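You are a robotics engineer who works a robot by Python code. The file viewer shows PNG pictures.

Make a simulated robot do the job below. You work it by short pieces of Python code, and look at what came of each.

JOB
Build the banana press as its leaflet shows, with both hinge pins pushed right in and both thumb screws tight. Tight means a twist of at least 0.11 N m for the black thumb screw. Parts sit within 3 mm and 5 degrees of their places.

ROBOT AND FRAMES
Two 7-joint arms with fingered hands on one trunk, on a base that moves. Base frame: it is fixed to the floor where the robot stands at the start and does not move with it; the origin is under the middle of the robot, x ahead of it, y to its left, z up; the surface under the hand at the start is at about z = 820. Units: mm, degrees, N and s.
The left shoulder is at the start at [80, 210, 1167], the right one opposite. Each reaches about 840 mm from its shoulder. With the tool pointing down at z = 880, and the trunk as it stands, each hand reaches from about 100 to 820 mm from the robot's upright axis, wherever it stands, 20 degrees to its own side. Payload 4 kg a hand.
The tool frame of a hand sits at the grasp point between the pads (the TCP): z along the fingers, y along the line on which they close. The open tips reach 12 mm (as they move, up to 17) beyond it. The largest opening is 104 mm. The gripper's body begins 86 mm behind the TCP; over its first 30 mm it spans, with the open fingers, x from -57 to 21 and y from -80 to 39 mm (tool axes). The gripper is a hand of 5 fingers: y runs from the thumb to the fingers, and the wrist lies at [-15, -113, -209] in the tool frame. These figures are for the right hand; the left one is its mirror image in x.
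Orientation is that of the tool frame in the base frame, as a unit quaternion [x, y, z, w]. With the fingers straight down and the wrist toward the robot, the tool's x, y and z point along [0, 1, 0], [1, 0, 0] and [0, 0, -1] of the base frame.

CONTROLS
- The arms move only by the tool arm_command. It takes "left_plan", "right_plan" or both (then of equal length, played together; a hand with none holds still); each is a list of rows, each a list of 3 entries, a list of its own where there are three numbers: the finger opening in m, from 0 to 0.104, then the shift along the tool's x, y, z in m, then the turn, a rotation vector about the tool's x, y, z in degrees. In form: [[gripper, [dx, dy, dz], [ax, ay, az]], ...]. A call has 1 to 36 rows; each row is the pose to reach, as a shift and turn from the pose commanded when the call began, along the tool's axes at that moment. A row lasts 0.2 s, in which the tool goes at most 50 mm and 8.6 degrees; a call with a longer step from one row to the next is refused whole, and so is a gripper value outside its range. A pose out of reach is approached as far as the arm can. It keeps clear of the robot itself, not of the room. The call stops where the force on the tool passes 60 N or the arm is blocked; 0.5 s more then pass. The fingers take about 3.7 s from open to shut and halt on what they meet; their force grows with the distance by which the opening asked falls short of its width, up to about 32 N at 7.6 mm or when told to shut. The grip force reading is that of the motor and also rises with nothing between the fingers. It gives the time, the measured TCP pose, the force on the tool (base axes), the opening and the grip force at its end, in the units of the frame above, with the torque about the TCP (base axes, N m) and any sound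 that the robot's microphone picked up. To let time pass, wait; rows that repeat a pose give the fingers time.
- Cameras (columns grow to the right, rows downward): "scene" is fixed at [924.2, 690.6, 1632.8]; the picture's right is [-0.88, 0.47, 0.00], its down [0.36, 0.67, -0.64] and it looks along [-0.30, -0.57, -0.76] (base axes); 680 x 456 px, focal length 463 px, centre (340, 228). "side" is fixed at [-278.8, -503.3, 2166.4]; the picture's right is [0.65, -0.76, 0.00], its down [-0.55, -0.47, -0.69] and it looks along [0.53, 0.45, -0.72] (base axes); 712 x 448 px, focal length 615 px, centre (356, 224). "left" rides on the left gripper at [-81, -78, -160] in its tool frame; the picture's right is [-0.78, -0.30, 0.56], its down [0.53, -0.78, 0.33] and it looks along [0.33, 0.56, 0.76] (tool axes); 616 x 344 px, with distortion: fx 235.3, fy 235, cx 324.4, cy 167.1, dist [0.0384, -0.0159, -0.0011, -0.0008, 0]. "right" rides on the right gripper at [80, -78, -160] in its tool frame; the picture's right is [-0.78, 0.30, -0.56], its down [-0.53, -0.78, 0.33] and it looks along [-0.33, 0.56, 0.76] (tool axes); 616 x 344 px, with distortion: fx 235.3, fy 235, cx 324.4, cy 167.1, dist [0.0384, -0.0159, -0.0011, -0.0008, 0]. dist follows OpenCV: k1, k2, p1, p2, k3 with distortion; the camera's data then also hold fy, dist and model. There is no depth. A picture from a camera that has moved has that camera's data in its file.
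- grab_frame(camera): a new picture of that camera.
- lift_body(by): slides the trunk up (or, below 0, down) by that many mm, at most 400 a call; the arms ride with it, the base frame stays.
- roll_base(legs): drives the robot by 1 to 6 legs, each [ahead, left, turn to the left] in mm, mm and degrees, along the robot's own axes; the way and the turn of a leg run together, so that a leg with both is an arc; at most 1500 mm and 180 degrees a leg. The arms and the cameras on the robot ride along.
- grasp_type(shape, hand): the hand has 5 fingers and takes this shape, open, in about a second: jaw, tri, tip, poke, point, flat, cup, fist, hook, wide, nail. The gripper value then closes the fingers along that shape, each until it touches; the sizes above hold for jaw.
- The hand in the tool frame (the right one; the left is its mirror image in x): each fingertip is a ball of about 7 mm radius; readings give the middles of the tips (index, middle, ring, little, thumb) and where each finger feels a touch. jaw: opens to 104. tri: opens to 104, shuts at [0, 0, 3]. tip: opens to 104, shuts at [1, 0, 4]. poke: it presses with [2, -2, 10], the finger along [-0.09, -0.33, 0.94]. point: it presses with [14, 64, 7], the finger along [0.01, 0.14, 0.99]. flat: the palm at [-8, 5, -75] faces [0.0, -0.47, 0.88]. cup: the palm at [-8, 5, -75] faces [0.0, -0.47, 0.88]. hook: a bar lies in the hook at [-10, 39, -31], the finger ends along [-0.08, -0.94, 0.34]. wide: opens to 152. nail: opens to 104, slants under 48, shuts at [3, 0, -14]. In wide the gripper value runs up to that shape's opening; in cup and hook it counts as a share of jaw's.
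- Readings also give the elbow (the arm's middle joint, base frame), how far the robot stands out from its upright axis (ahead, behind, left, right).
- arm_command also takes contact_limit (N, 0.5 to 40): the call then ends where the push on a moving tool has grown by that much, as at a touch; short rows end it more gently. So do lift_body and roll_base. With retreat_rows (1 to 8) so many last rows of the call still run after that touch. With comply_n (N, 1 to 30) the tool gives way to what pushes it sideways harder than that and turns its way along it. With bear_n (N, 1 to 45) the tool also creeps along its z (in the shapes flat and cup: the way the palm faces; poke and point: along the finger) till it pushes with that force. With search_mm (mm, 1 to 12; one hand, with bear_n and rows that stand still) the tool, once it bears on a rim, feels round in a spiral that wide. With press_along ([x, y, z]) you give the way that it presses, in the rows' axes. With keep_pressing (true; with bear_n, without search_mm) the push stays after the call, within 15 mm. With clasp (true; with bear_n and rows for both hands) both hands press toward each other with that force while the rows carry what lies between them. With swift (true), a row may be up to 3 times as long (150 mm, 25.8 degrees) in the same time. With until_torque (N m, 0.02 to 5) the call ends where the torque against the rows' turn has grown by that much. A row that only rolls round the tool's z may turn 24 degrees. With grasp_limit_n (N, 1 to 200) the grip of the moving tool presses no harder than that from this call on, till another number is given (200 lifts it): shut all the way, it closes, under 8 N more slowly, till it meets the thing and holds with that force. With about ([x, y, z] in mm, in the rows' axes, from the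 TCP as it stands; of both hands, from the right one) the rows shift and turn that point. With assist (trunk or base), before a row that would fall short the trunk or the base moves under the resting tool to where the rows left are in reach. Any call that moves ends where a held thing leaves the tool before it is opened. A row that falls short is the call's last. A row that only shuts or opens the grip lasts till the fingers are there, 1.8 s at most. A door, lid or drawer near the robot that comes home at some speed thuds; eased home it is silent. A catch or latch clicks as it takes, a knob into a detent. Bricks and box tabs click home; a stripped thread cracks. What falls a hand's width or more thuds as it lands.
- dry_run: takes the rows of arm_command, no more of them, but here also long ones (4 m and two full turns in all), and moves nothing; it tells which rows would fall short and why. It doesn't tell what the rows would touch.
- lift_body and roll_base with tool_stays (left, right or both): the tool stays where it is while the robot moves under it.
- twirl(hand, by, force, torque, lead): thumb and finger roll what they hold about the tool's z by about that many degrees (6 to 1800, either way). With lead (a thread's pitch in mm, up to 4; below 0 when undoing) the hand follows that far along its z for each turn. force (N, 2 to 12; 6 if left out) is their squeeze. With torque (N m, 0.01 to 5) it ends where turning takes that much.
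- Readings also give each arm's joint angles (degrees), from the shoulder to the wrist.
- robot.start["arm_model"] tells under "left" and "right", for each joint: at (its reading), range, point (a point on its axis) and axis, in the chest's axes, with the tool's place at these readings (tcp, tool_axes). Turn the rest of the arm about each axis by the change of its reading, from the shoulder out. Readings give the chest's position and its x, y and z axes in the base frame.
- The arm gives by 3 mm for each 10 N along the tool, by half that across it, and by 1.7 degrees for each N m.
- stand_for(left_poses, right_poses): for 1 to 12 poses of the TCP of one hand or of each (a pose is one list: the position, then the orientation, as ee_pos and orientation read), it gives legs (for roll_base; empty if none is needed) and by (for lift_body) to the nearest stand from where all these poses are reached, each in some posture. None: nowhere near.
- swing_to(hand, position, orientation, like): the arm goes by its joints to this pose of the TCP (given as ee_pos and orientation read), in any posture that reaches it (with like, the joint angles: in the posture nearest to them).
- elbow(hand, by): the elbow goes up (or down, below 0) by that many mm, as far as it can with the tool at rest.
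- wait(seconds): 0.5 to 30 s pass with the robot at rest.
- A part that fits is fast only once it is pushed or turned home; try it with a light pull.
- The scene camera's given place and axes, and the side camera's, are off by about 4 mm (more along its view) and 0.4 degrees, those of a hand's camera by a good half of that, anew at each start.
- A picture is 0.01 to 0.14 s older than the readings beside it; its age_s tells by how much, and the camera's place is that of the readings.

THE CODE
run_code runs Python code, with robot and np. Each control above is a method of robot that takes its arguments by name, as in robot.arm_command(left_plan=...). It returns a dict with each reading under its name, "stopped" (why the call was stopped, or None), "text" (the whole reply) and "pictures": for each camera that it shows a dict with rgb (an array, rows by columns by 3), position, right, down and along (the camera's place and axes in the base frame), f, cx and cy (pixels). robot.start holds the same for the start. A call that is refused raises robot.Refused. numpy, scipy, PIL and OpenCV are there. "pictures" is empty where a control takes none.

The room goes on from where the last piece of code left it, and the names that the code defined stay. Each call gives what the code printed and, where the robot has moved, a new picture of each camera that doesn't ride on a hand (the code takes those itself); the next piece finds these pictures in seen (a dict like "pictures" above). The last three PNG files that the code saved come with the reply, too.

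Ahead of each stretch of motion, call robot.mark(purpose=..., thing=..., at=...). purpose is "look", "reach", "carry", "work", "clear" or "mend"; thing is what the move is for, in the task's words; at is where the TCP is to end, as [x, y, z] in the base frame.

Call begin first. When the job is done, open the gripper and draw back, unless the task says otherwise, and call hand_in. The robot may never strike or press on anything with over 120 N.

Request:
begin()

```text
The code runs in /workdir/runs/start0.
time: 0.0
left_ee_pos: [523.7, 305.7, 1074.2]
left_orientation: [0.707, 0.707, -0.001, 0.0]
left_wrist_force: [0.9, 0.5, 0.5]
left_torque: [0.02, 0.02, -0.02]
left_opening: 103.7
left_grasp_force: 0.0
left_shape: jaw
left_fingertips: [[-5.7, 58.4, 2.8], [11.6, 58.8, 4.5], [28.2, 59.4, -0.8], [42.8, 55.8, -19.9], [0.5, -58.2, 2.0]]
left_joint angles: [35.3, 63.1, -21.3, 97.5, 33.8, -115.5, 7.6]
left_elbow: [284.3, 364.3, 1014.2]
right_ee_pos: [521.3, -82.8, 1143.3]
right_orientation: [0.707, 0.707, 0.0, 0.0]
right_wrist_force: [0.6, 0.1, -0.8]
right_torque: [-0.02, 0.02, -0.01]
right_opening: 103.6
right_grasp_force: 0.1
right_shape: jaw
right_fingertips: [[6.3, 58.2, 2.9], [-11.5, 59.1, 4.3], [-27.3, 59.4, 0.3], [-43.0, 56.4, -18.6], [0.0, -58.4, 1.7]]
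right_joint angles: [-41.9, 78.7, 28.7, 91.4, -49.5, -115.5, -16.6]
right_elbow: [287.5, -10.4, 1092.0]
trunk travel left (down, up): [-542.0, 298.0]
robot x, y, heading: [1.1, 1.2, -0.1]
stands out: [601.0, 270.0, 432.0, 300.0]
chest position: [3.6, 2.5, 1166.7]
chest axes: [[1.0, 0.0, -0.0029], [0.0, 1.0, -0.0012], [0.0029, 0.0012, 1.0]]
at 0 s; pictures: scene, side
```

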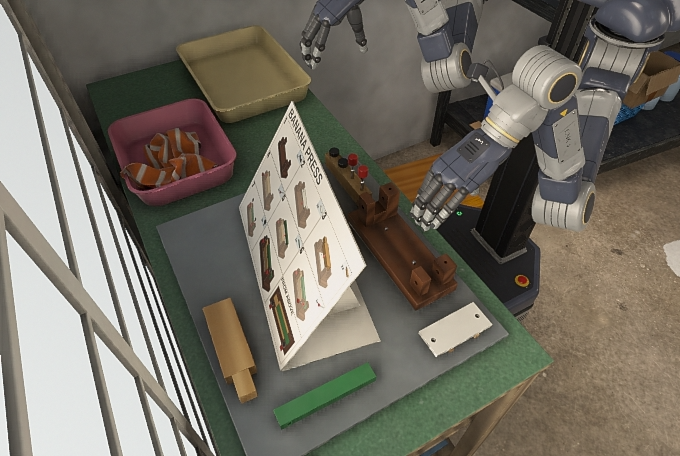

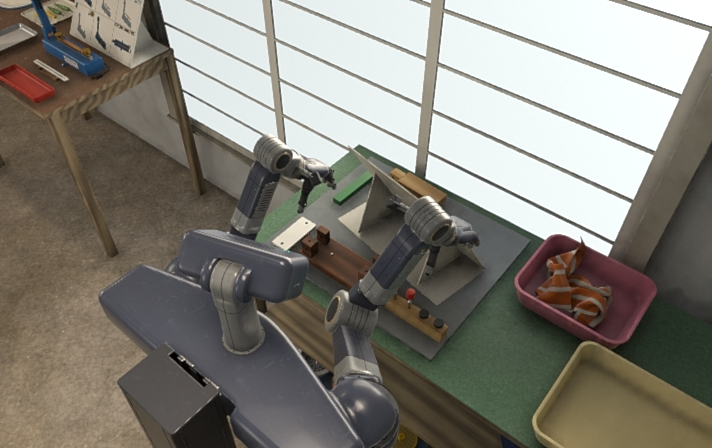

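```python
from PIL import Image
import cv2, os
print(robot.start.keys())
P={}
for c in ["scene","side","left","right"]:
    r=robot.grab_frame(camera=c)
    P[c]=r["pictures"][c]
    print(c,{k:v for k,v in P[c].items() if k!='rgb'})
def save(img,name,s=1,box=None):
    im=Image.fromarray(img)
    if box: im=im.crop(box)
    im=im.resize((int(im.width*s),int(im.height*s)),Image.LANCZOS)
    im.save(name)
save(P['scene']['rgb'],'a.png',4,(220,90,400,380))
save(P['left']['rgb'],'b.png',2.5)
save(P['right']['rgb'],'c.png',2.5)
print(robot.start['arm_model'])
```

```text
dict_keys(['stopped', 'text', 'time', 'left_ee_pos', 'left_orientation', 'left_wrist_force', 'left_torque', 'left_opening', 'left_grasp_force', 'left_shape', 'left_fingertips', 'left_joint angles', 'left_elbow', 'right_ee_pos', 'right_orientation', 'right_wrist_force', 'right_torque', 'right_opening', 'right_grasp_force', 'right_shape', 'right_fingertips', 'right_joint angles', 'right_elbow', 'trunk travel left (down, up)', 'robot x, y, heading', 'stands out', 'chest position', 'chest axes', 'pictures', 'arm_model'])
scene {'position': array([ 924.2,  690.6, 1632.8]), 'right': array([-0.8831,  0.4693,  0.    ]), 'down': array([ 0.3587,  0.6749, -0.6448]), 'along': array([-0.3026, -0.5694, -0.7643]), 'f': 463.3, 'cx': 340.0, 'cy': 228.0, 'age_s': 0.118}
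side {'position': array([-278.8, -503.3, 2166.4]), 'right': array([ 0.6474, -0.7621,  0.    ]), 'down': array([-0.5502, -0.4674, -0.692 ]), 'along': array([ 0.5274,  0.448 , -0.7219]), 'f': 615.4, 'cx': 356.0, 'cy': 224.0, 'age_s': 0.114}
left {'position': array([ 446.8,  225.6, 1234.5]), 'right': array([-0.2966, -0.7765, -0.556 ]), 'down': array([-0.7773,  0.5345, -0.3318]), 'along': array([ 0.5548,  0.3337, -0.7621]), 'f': 235.3, 'cx': 324.4, 'cy': 167.1, 'fy': 235.0, 'dist': array([ 0.0384, -0.0159, -0.0011, -0.0008,  0.    ]), 'model': 'radial', 'age_s': 0.033}
right {'position': array([ 443.6,   -1.8, 1302.8]), 'right': array([ 0.2963, -0.7757,  0.5572]), 'down': array([-0.7779, -0.5346, -0.3305]), 'along': array([ 0.5541, -0.3356, -0.7617]), 'f': 235.3, 'cx': 324.4, 'cy': 167.1, 'fy': 235.0, 'dist': array([ 0.0384, -0.0159, -0.0011, -0.0008,  0.    ]), 'model': 'radial', 'age_s': 0.03}
{'left': {'at': [35.27, 63.05, -21.31, 97.53, 33.75, -115.46, 7.62], 'range': [[-107.0, 107.0], [-66.0, 124.0], [-147.0, 147.0], [2.0, 147.0], [-164.0, 164.0], [-115.0, 115.0], [-172.0, 172.0]], 'point': [[76.4, 208.5, 70.6], [76.6, 208.6, 0.6], [142.2, 255.0, -40.0], [284.3, 364.3, -151.2], [311.8, 342.6, -59.6], [404.0, 317.9, 120.7], [446.4, 318.0, 65.0]], 'axis': [[-0.0029, -0.0012, 1.0], [0.5775, -0.8164, 0.0007], [-0.7291, -0.5153, 0.4505], [0.4045, -0.8553, -0.3238], [-0.4519, 0.1209, -0.8838], [-0.1055, -0.9911, -0.0816], [-0.6055, -0.0011, 0.7958]], 'slides': [False, False, False, False, False, False, False], 'tcp': [518.4, 303.2, -88.0], 'tool_axes': [[0.0, 1.0, 0.0014], [1.0, 0.0, 0.0046], [0.0046, 0.0014, -1.0]]}, 'right': {'at': [-41.88, 78.73, 28.66, 91.36, -49.51, -115.46, -16.6], 'range': [[-107.0, 107.0], [-66.0, 124.0], [-147.0, 147.0], [2.0, 147.0], [-164.0, 164.0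], [-115.0, 115.0], [-172.0, 172.0]], 'point': [[76.4, -211.5, 70.1], [76.6, -211.4, 0.1], [142.4, -152.4, -17.3], [286.9, -10.0, -74.9], [313.2, -47.9, 11.7], [400.5, -100.7, 188.3], [442.9, -100.7, 132.6]], 'axis': [[0.0029, 0.0012, -1.0], [0.6676, -0.7445, 0.001], [0.7307, 0.655, -0.1925], [0.5174, -0.7153, -0.4697], [0.4279, -0.2591, 0.8659], [-0.2276, -0.9581, -0.1742], [0.6057, 0.0008, -0.7957]], 'slides': [False, False, False, False, False, False, False], 'tcp': [515.0, -85.5, -20.3], 'tool_axes': [[0.0003, 1.0, 0.0012], [1.0, -0.0003, 0.0049], [0.0049, 0.0012, -1.0]]}}
at 0 s; pictures: a.png, b.png, c.png
```

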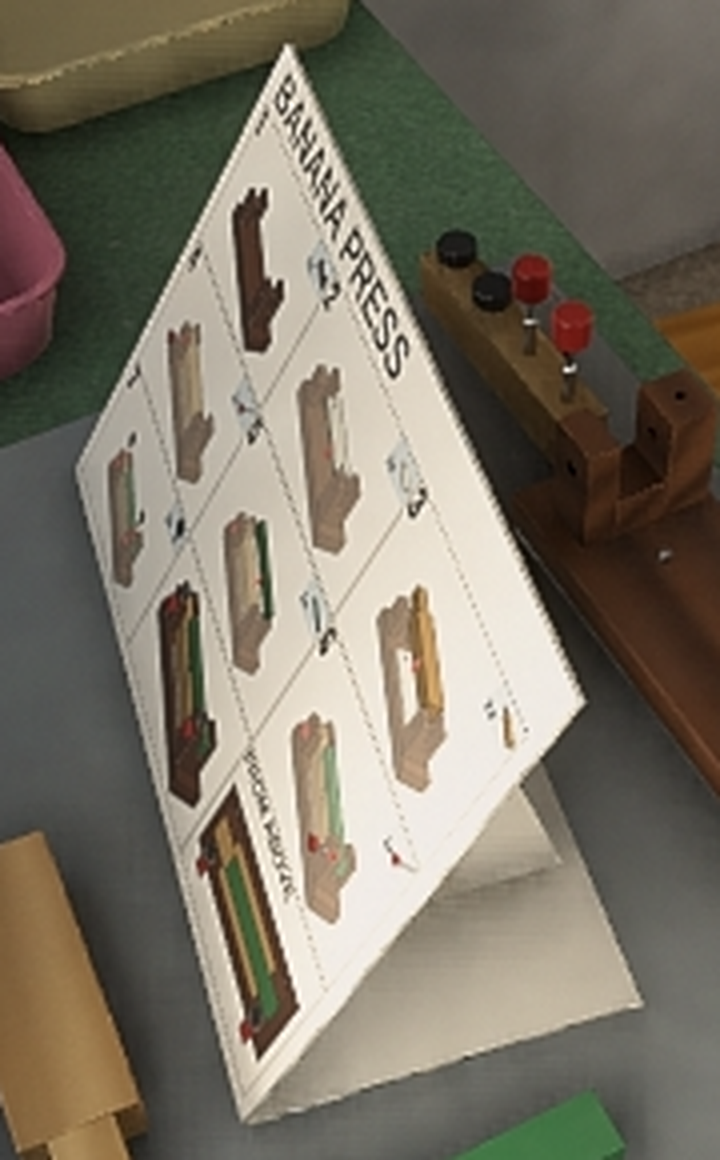

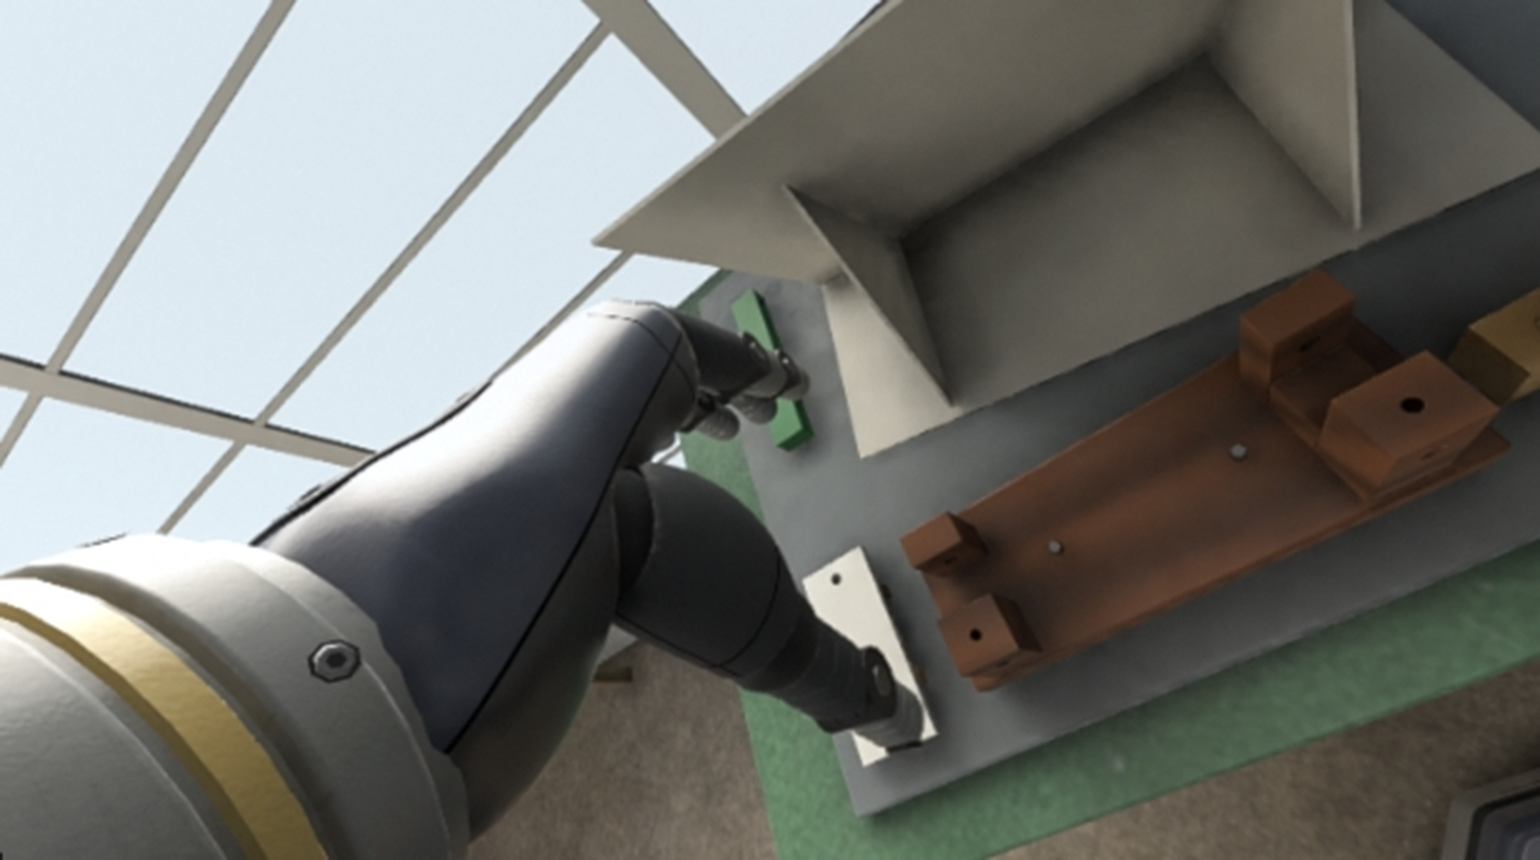

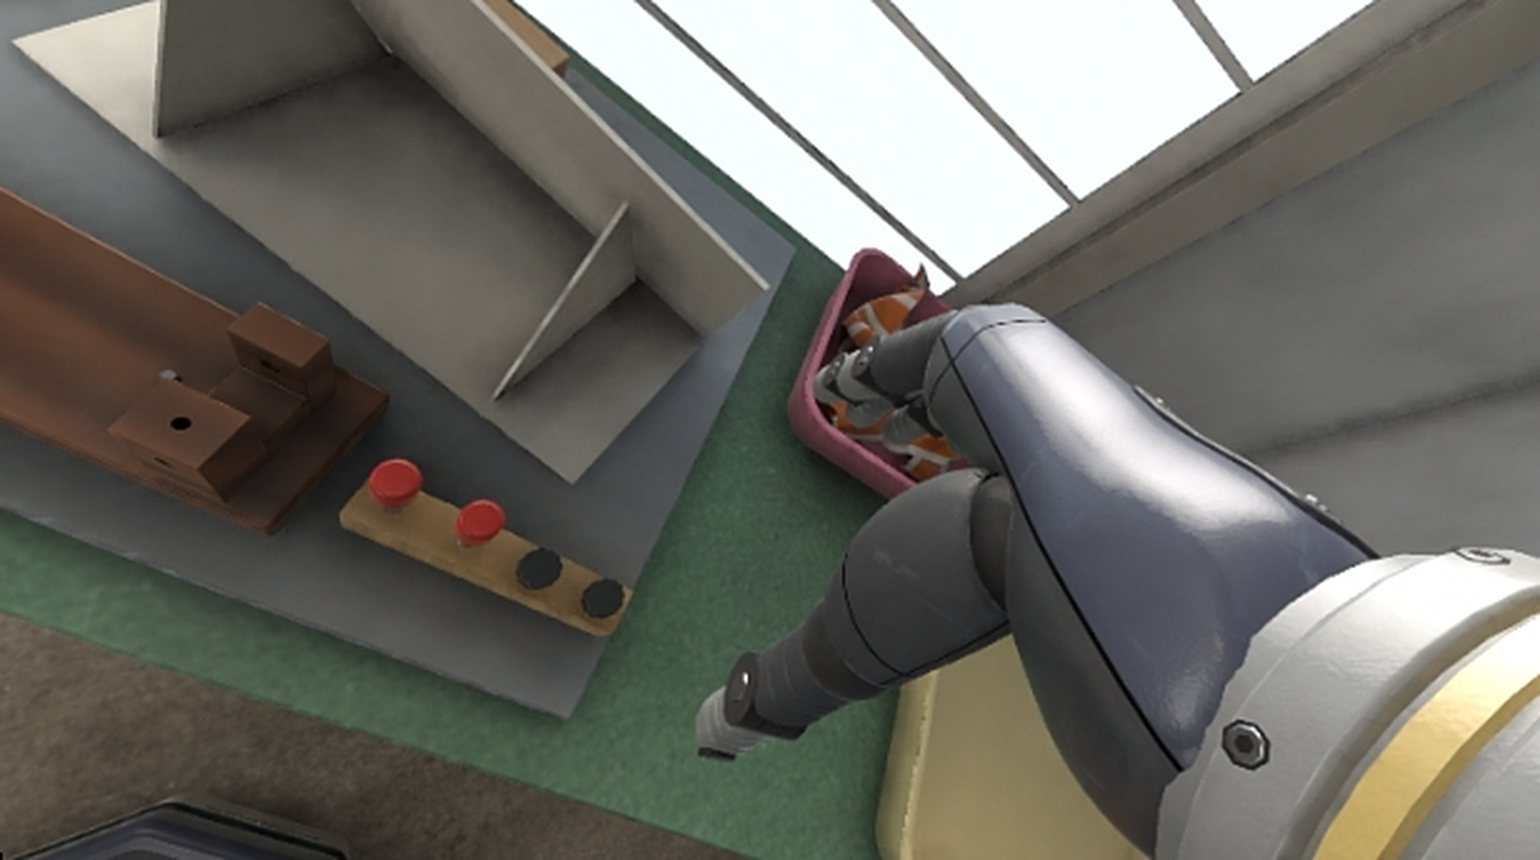

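```python
def avg(c,n=8):
    ims=[]
    for i in range(n):
        r=robot.grab_frame(camera=c); p=r["pictures"][c]; ims.append(p['rgb'].astype(float))
    p=dict(p); p['rgb']=np.clip(np.mean(ims,0)+.5,0,255).astype(np.uint8)
    return p
S0=avg('scene',12); D0=avg('side',12); L0=avg('left'); R0=avg('right')
src=np.float32([[220+289/4,90+43/4],[220+586/4,90+703/4],[220+243/4,90+1122/4],[220+77/4,90+470/4]])-0.5
W,H=1500,1200
M=cv2.getPerspectiveTransform(src,np.float32([[0,0],[W,0],[W,H],[0,H]]))
out=cv2.warpPerspective(S0['rgb'],M,(W,H),flags=cv2.INTER_LANCZOS4)
save(out,'a.png')
save(S0['rgb'],'b.png',4,(190,130,520,440))
save(D0['rgb'],'c.png',5,(250,130,540,370))
```

```text
at 0 s; pictures: a.png, b.png, c.png
```

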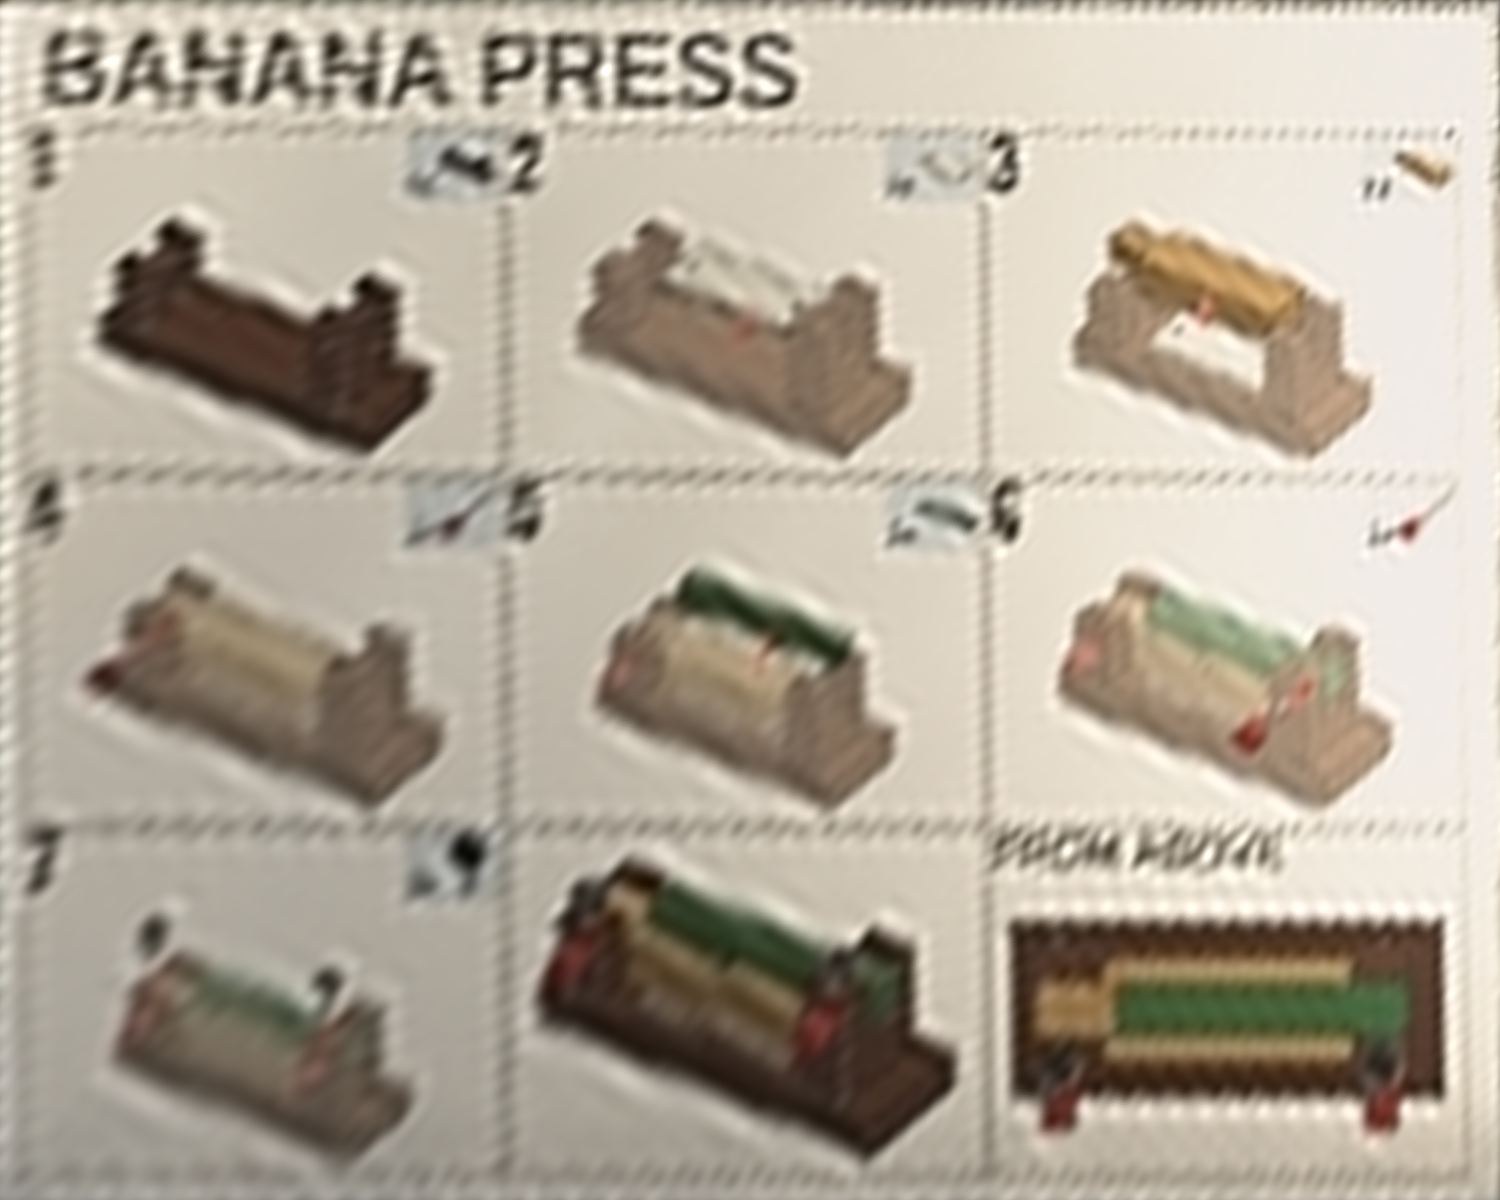

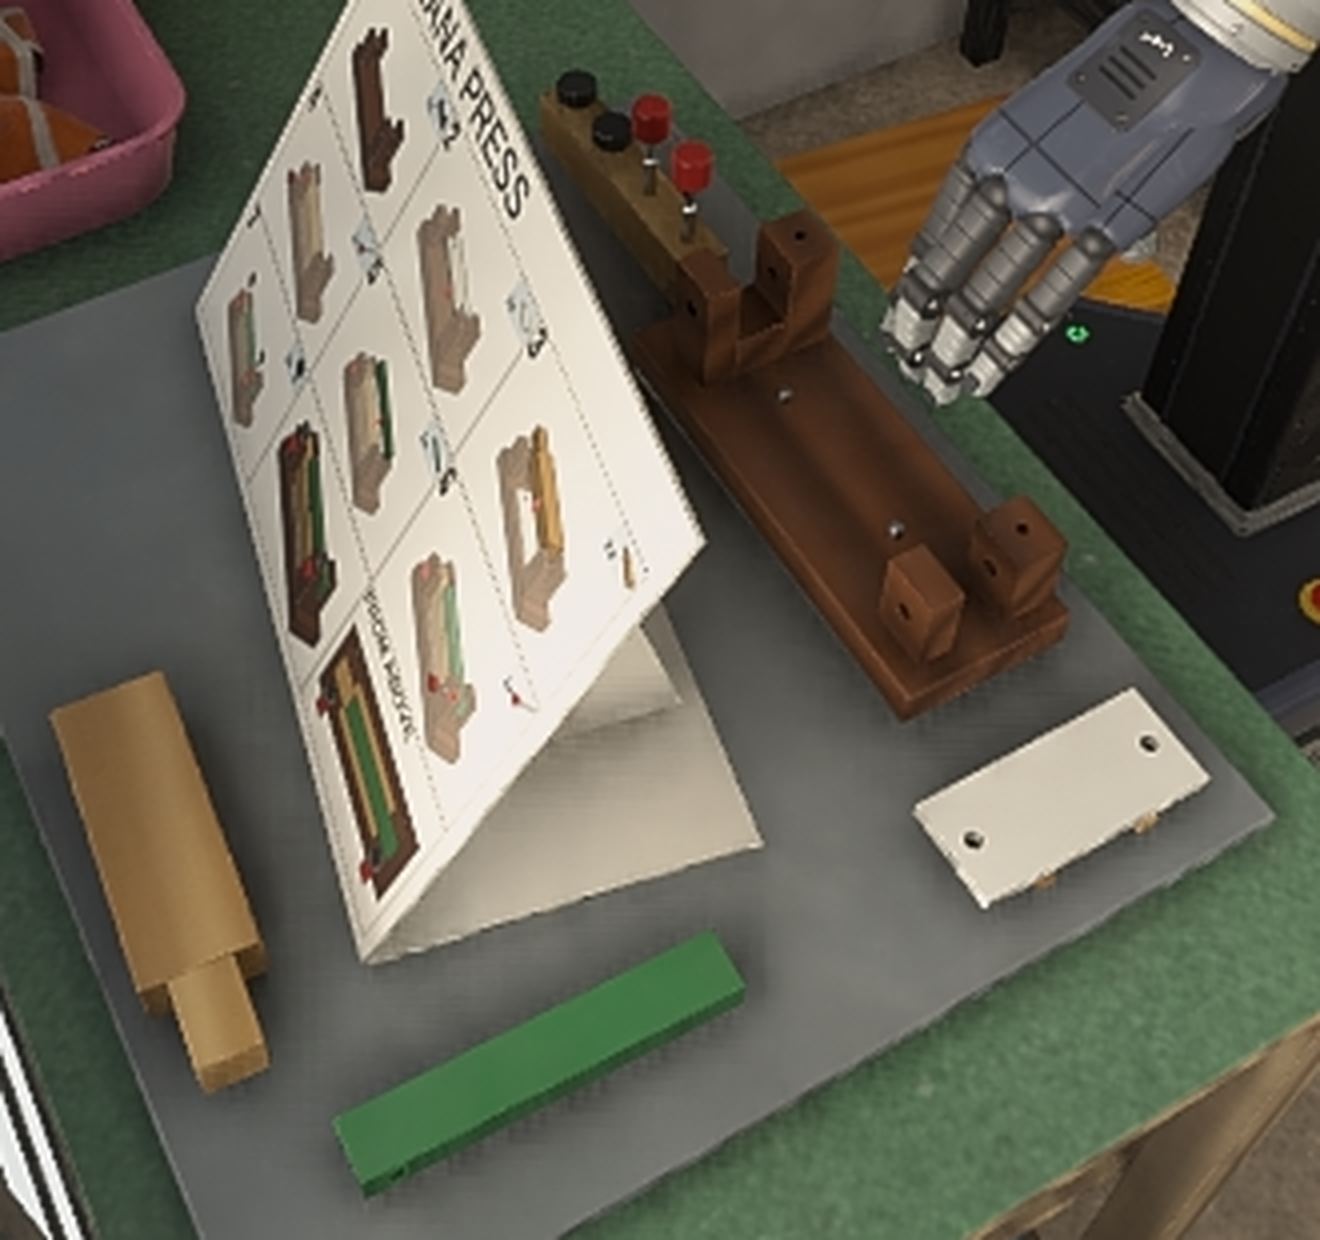

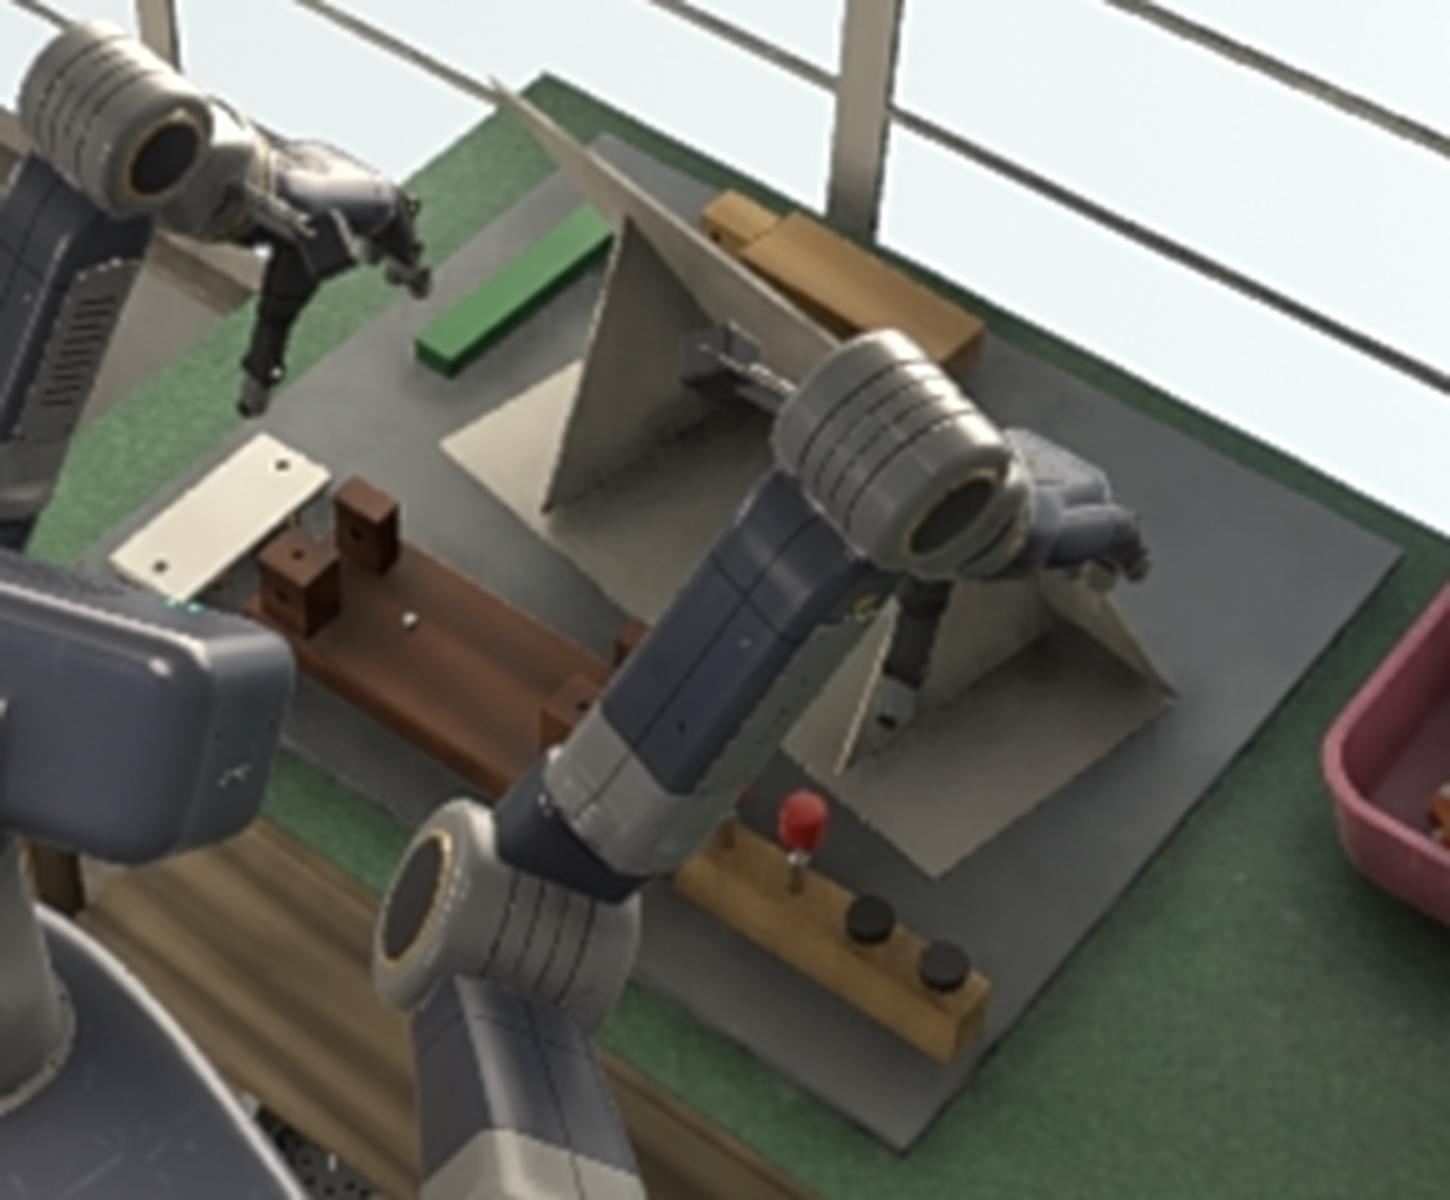

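```python
from scipy.spatial.transform import Rotation as Rot
from scipy.optimize import least_squares
from PIL import ImageDraw
def camR(p):
    M=np.array([p['right'],p['down'],p['along']],float)
    u,s,vt=np.linalg.svd(M); return u@vt
def KD(p):
    K=np.array([[p['f'],0,p['cx']],[0,p.get('fy',p['f']),p['cy']],[0,0,1.]])
    return K,np.array(p.get('dist',np.zeros(5)),float)
def proj(p,X):
    X=np.atleast_2d(np.array(X,float)); K,D=KD(p)
    Xc=(X-p['position'])@camR(p).T
    uv,_=cv2.projectPoints(Xc,np.zeros(3),np.zeros(3),K,D)
    return uv.reshape(-1,2).squeeze()
def ray(p,uv):
    K,D=KD(p)
    n=cv2.undistortPointsIter(np.array([[uv]],float),K,D,None,None,(3,50,1e-9)).ravel()
    d=camR(p).T@np.array([n[0],n[1],1]); return d/np.linalg.norm(d)
def onz(p,uv,z):
    d=ray(p,uv); return p['position']+d*(z-p['position'][2])/d[2]
def tri(obs):
    A=np.zeros((3,3));b=np.zeros(3)
    for p,uv in obs:
        d=ray(p,uv);M=np.eye(3)-np.outer(d,d);A+=M;b+=M@p['position']
    X=np.linalg.solve(A,b)
    return X,[np.round(proj(p,X)-uv,1).tolist() for p,uv in obs]
def zoom(p,box,s,name,pts=None,lines=None,gamma=1.0,step=10):
    # continuous pixel coords: pixel i spans i..i+1
    img=p['rgb']
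    if gamma!=1: img=(255*(img/255.)**gamma).astype(np.uint8)
    im=Image.fromarray(img).crop(box); im=im.resize((int(im.width*s),int(im.height*s)),Image.BICUBIC)
    d=ImageDraw.Draw(im)
    for x in range((box[0]//step+1)*step,box[2],step):
        d.line([((x-box[0])*s,0),((x-box[0])*s,8)],fill=(255,255,0)); d.text(((x-box[0])*s+2,8),str(x),fill=(255,255,0))
    for y in range((box[1]//step+1)*step,box[3],step):
        d.line([(0,(y-box[1])*s),(8,(y-box[1])*s)],fill=(255,255,0)); d.text((10,(y-box[1])*s-5),str(y),fill=(255,255,0))
    f=lambda X:tuple((proj(p,X)-box[:2])*s)
    if pts is not None:
        for X in pts:
            u,v=f(X); d.line([(u-5,v),(u+5,v)],fill=(0,255,255)); d.line([(u,v-5),(u,v+5)],fill=(0,255,255))
    if lines is not None:
        for a,b in lines:
            a=np.array(a,float);b=np.array(b,float)
            d.line([f(a+(b-a)*t) for t in np.linspace(0,1,6)],fill=(0,255,255))
    im.save(name)
np.set_printoptions(precision=2,suppress=True,linewidth=160)
zoom(L0,(310,195,450,320),10,'a.png',gamma=.7)
zoom(L0,(476,95,616,220),10,'b.png',gamma=.7)
zoom(R0,(30,105,170,225),10,'c.png',gamma=.7)
```

```text
at 0 s; pictures: a.png, b.png, c.png
```

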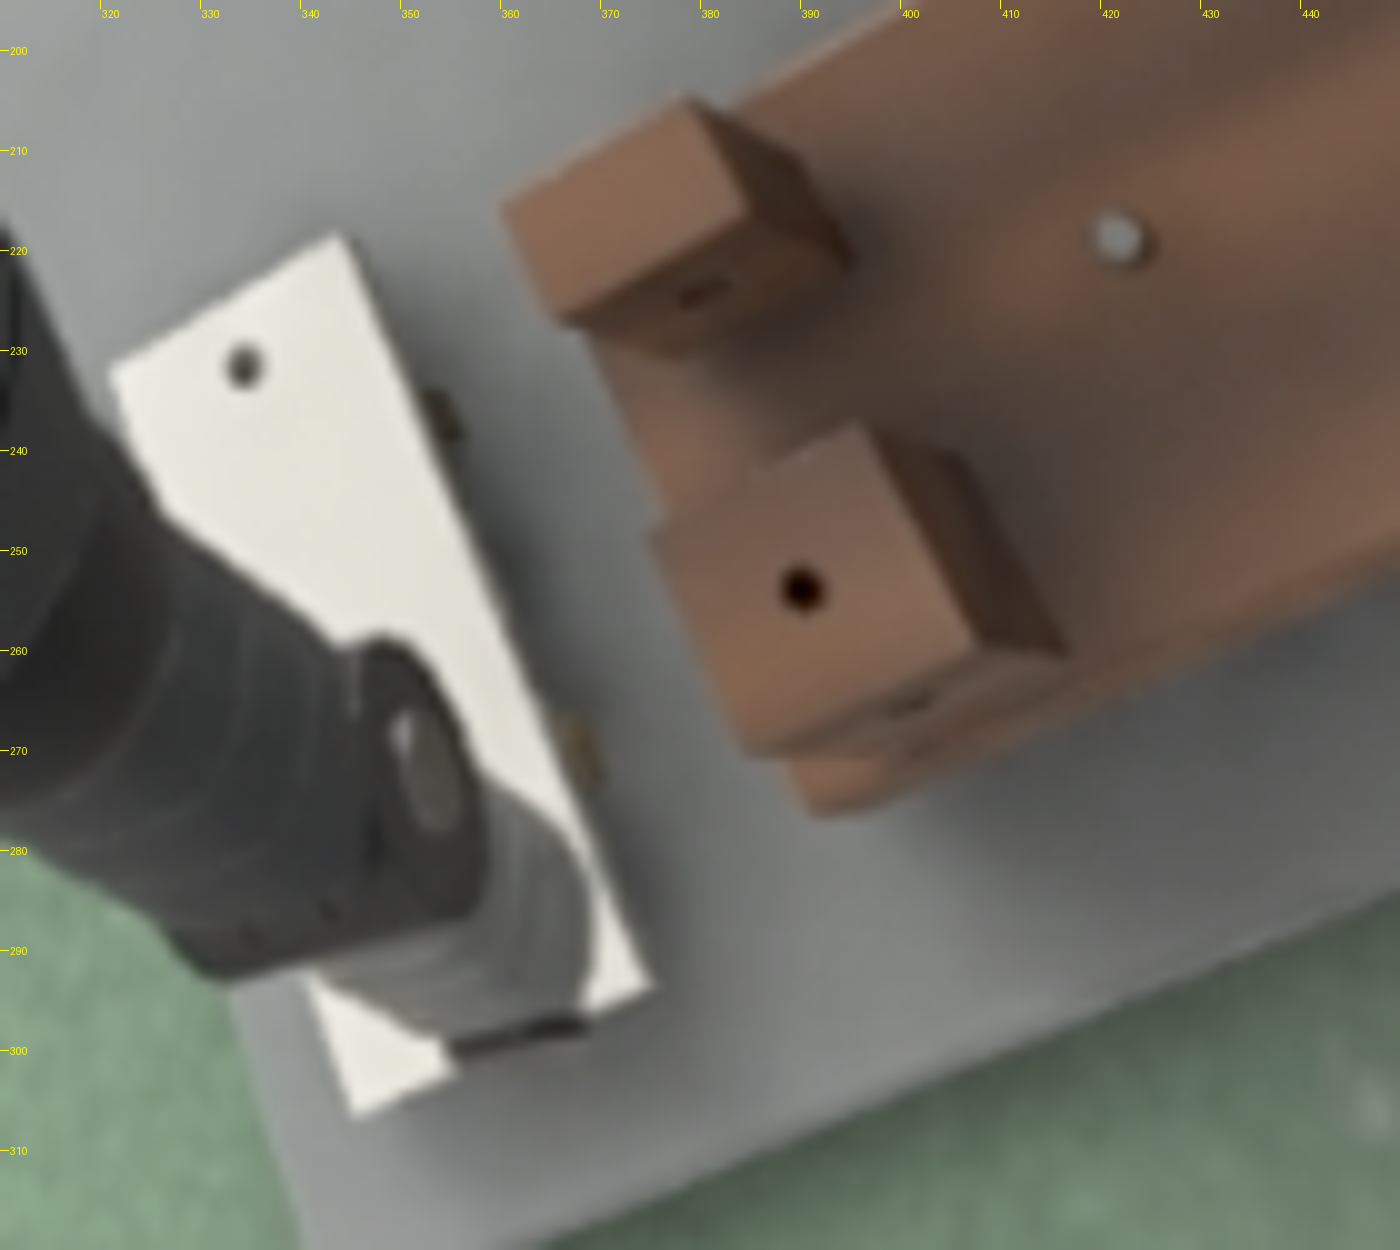

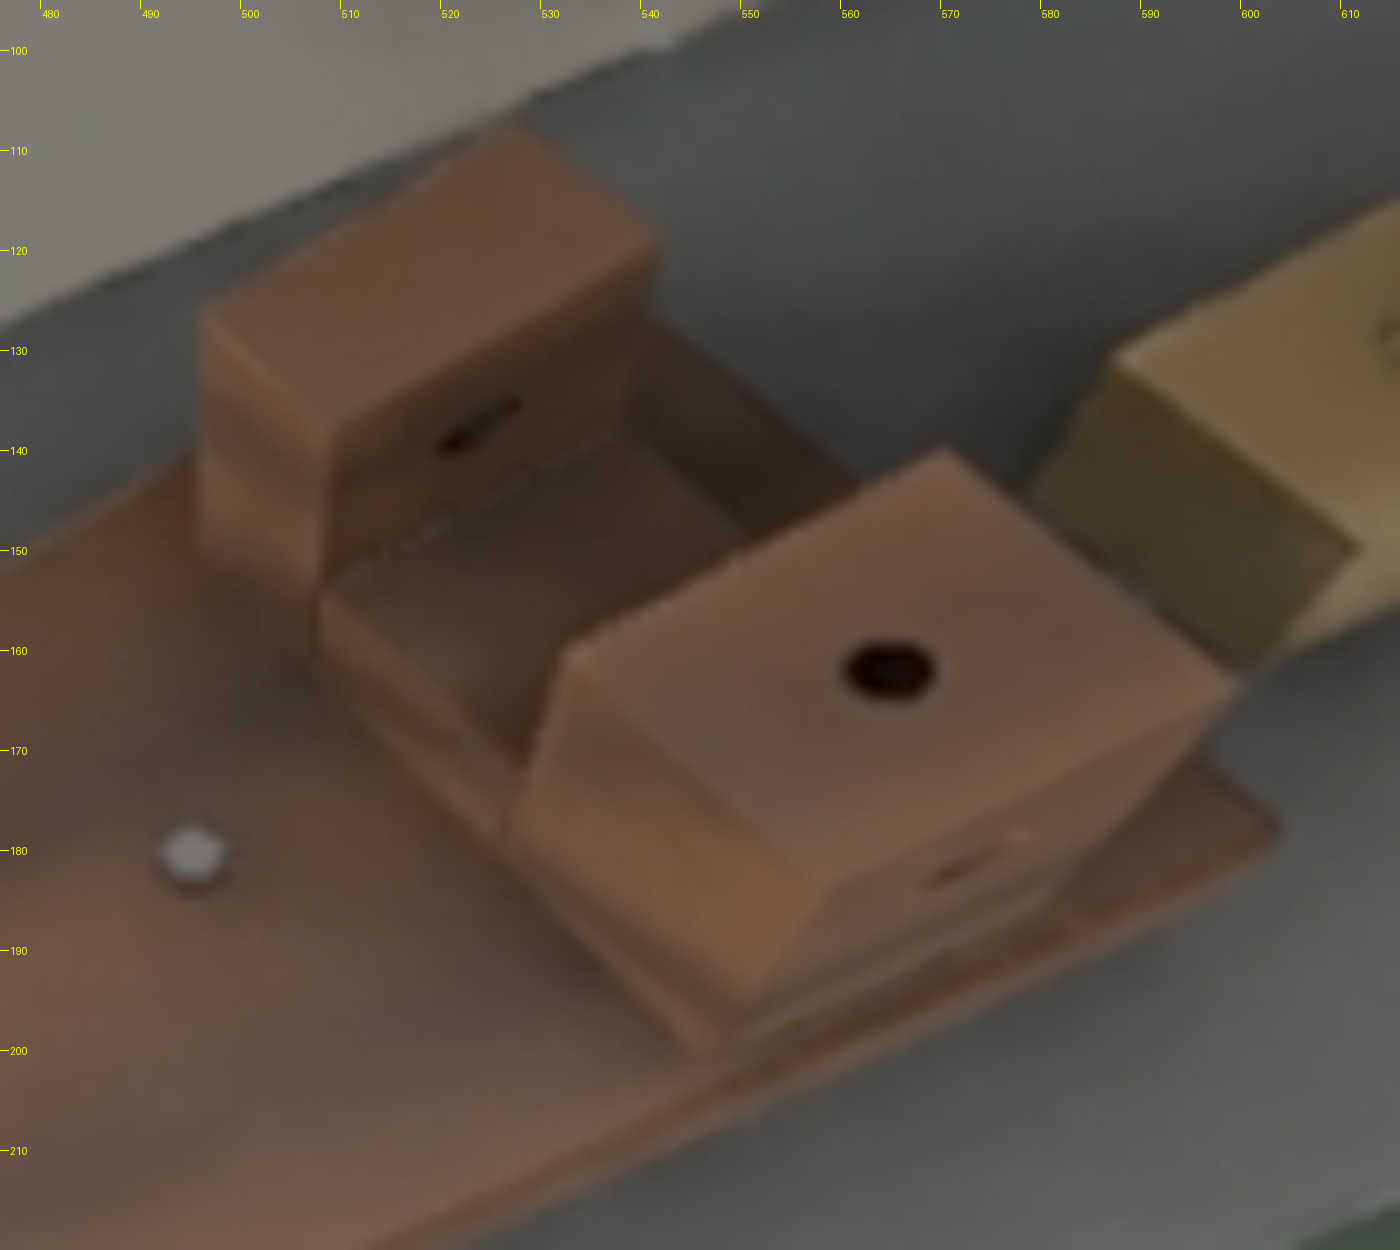

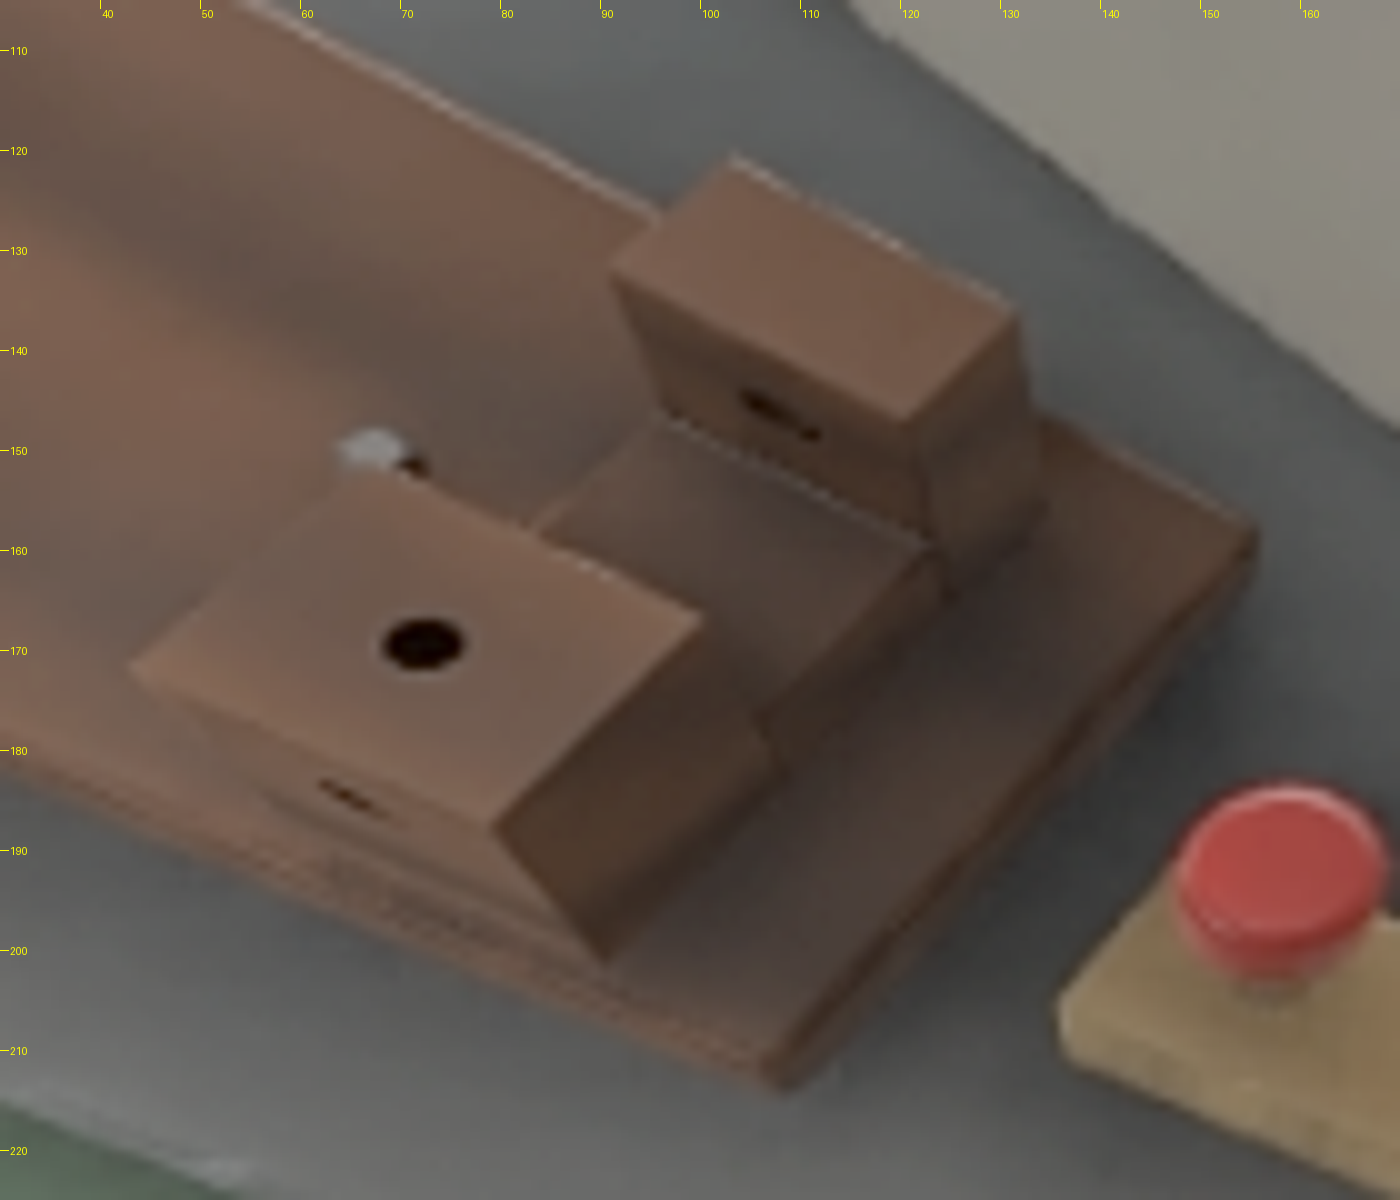

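```python
zoom(S0,(315,135,425,245),12,'a.png',gamma=.7)
zoom(S0,(390,245,510,365),11,'b.png',gamma=.7)
zoom(S0,(190,285,390,440),7,'c.png',gamma=.8)
```

```text
at 0 s; pictures: a.png, b.png, c.png
```

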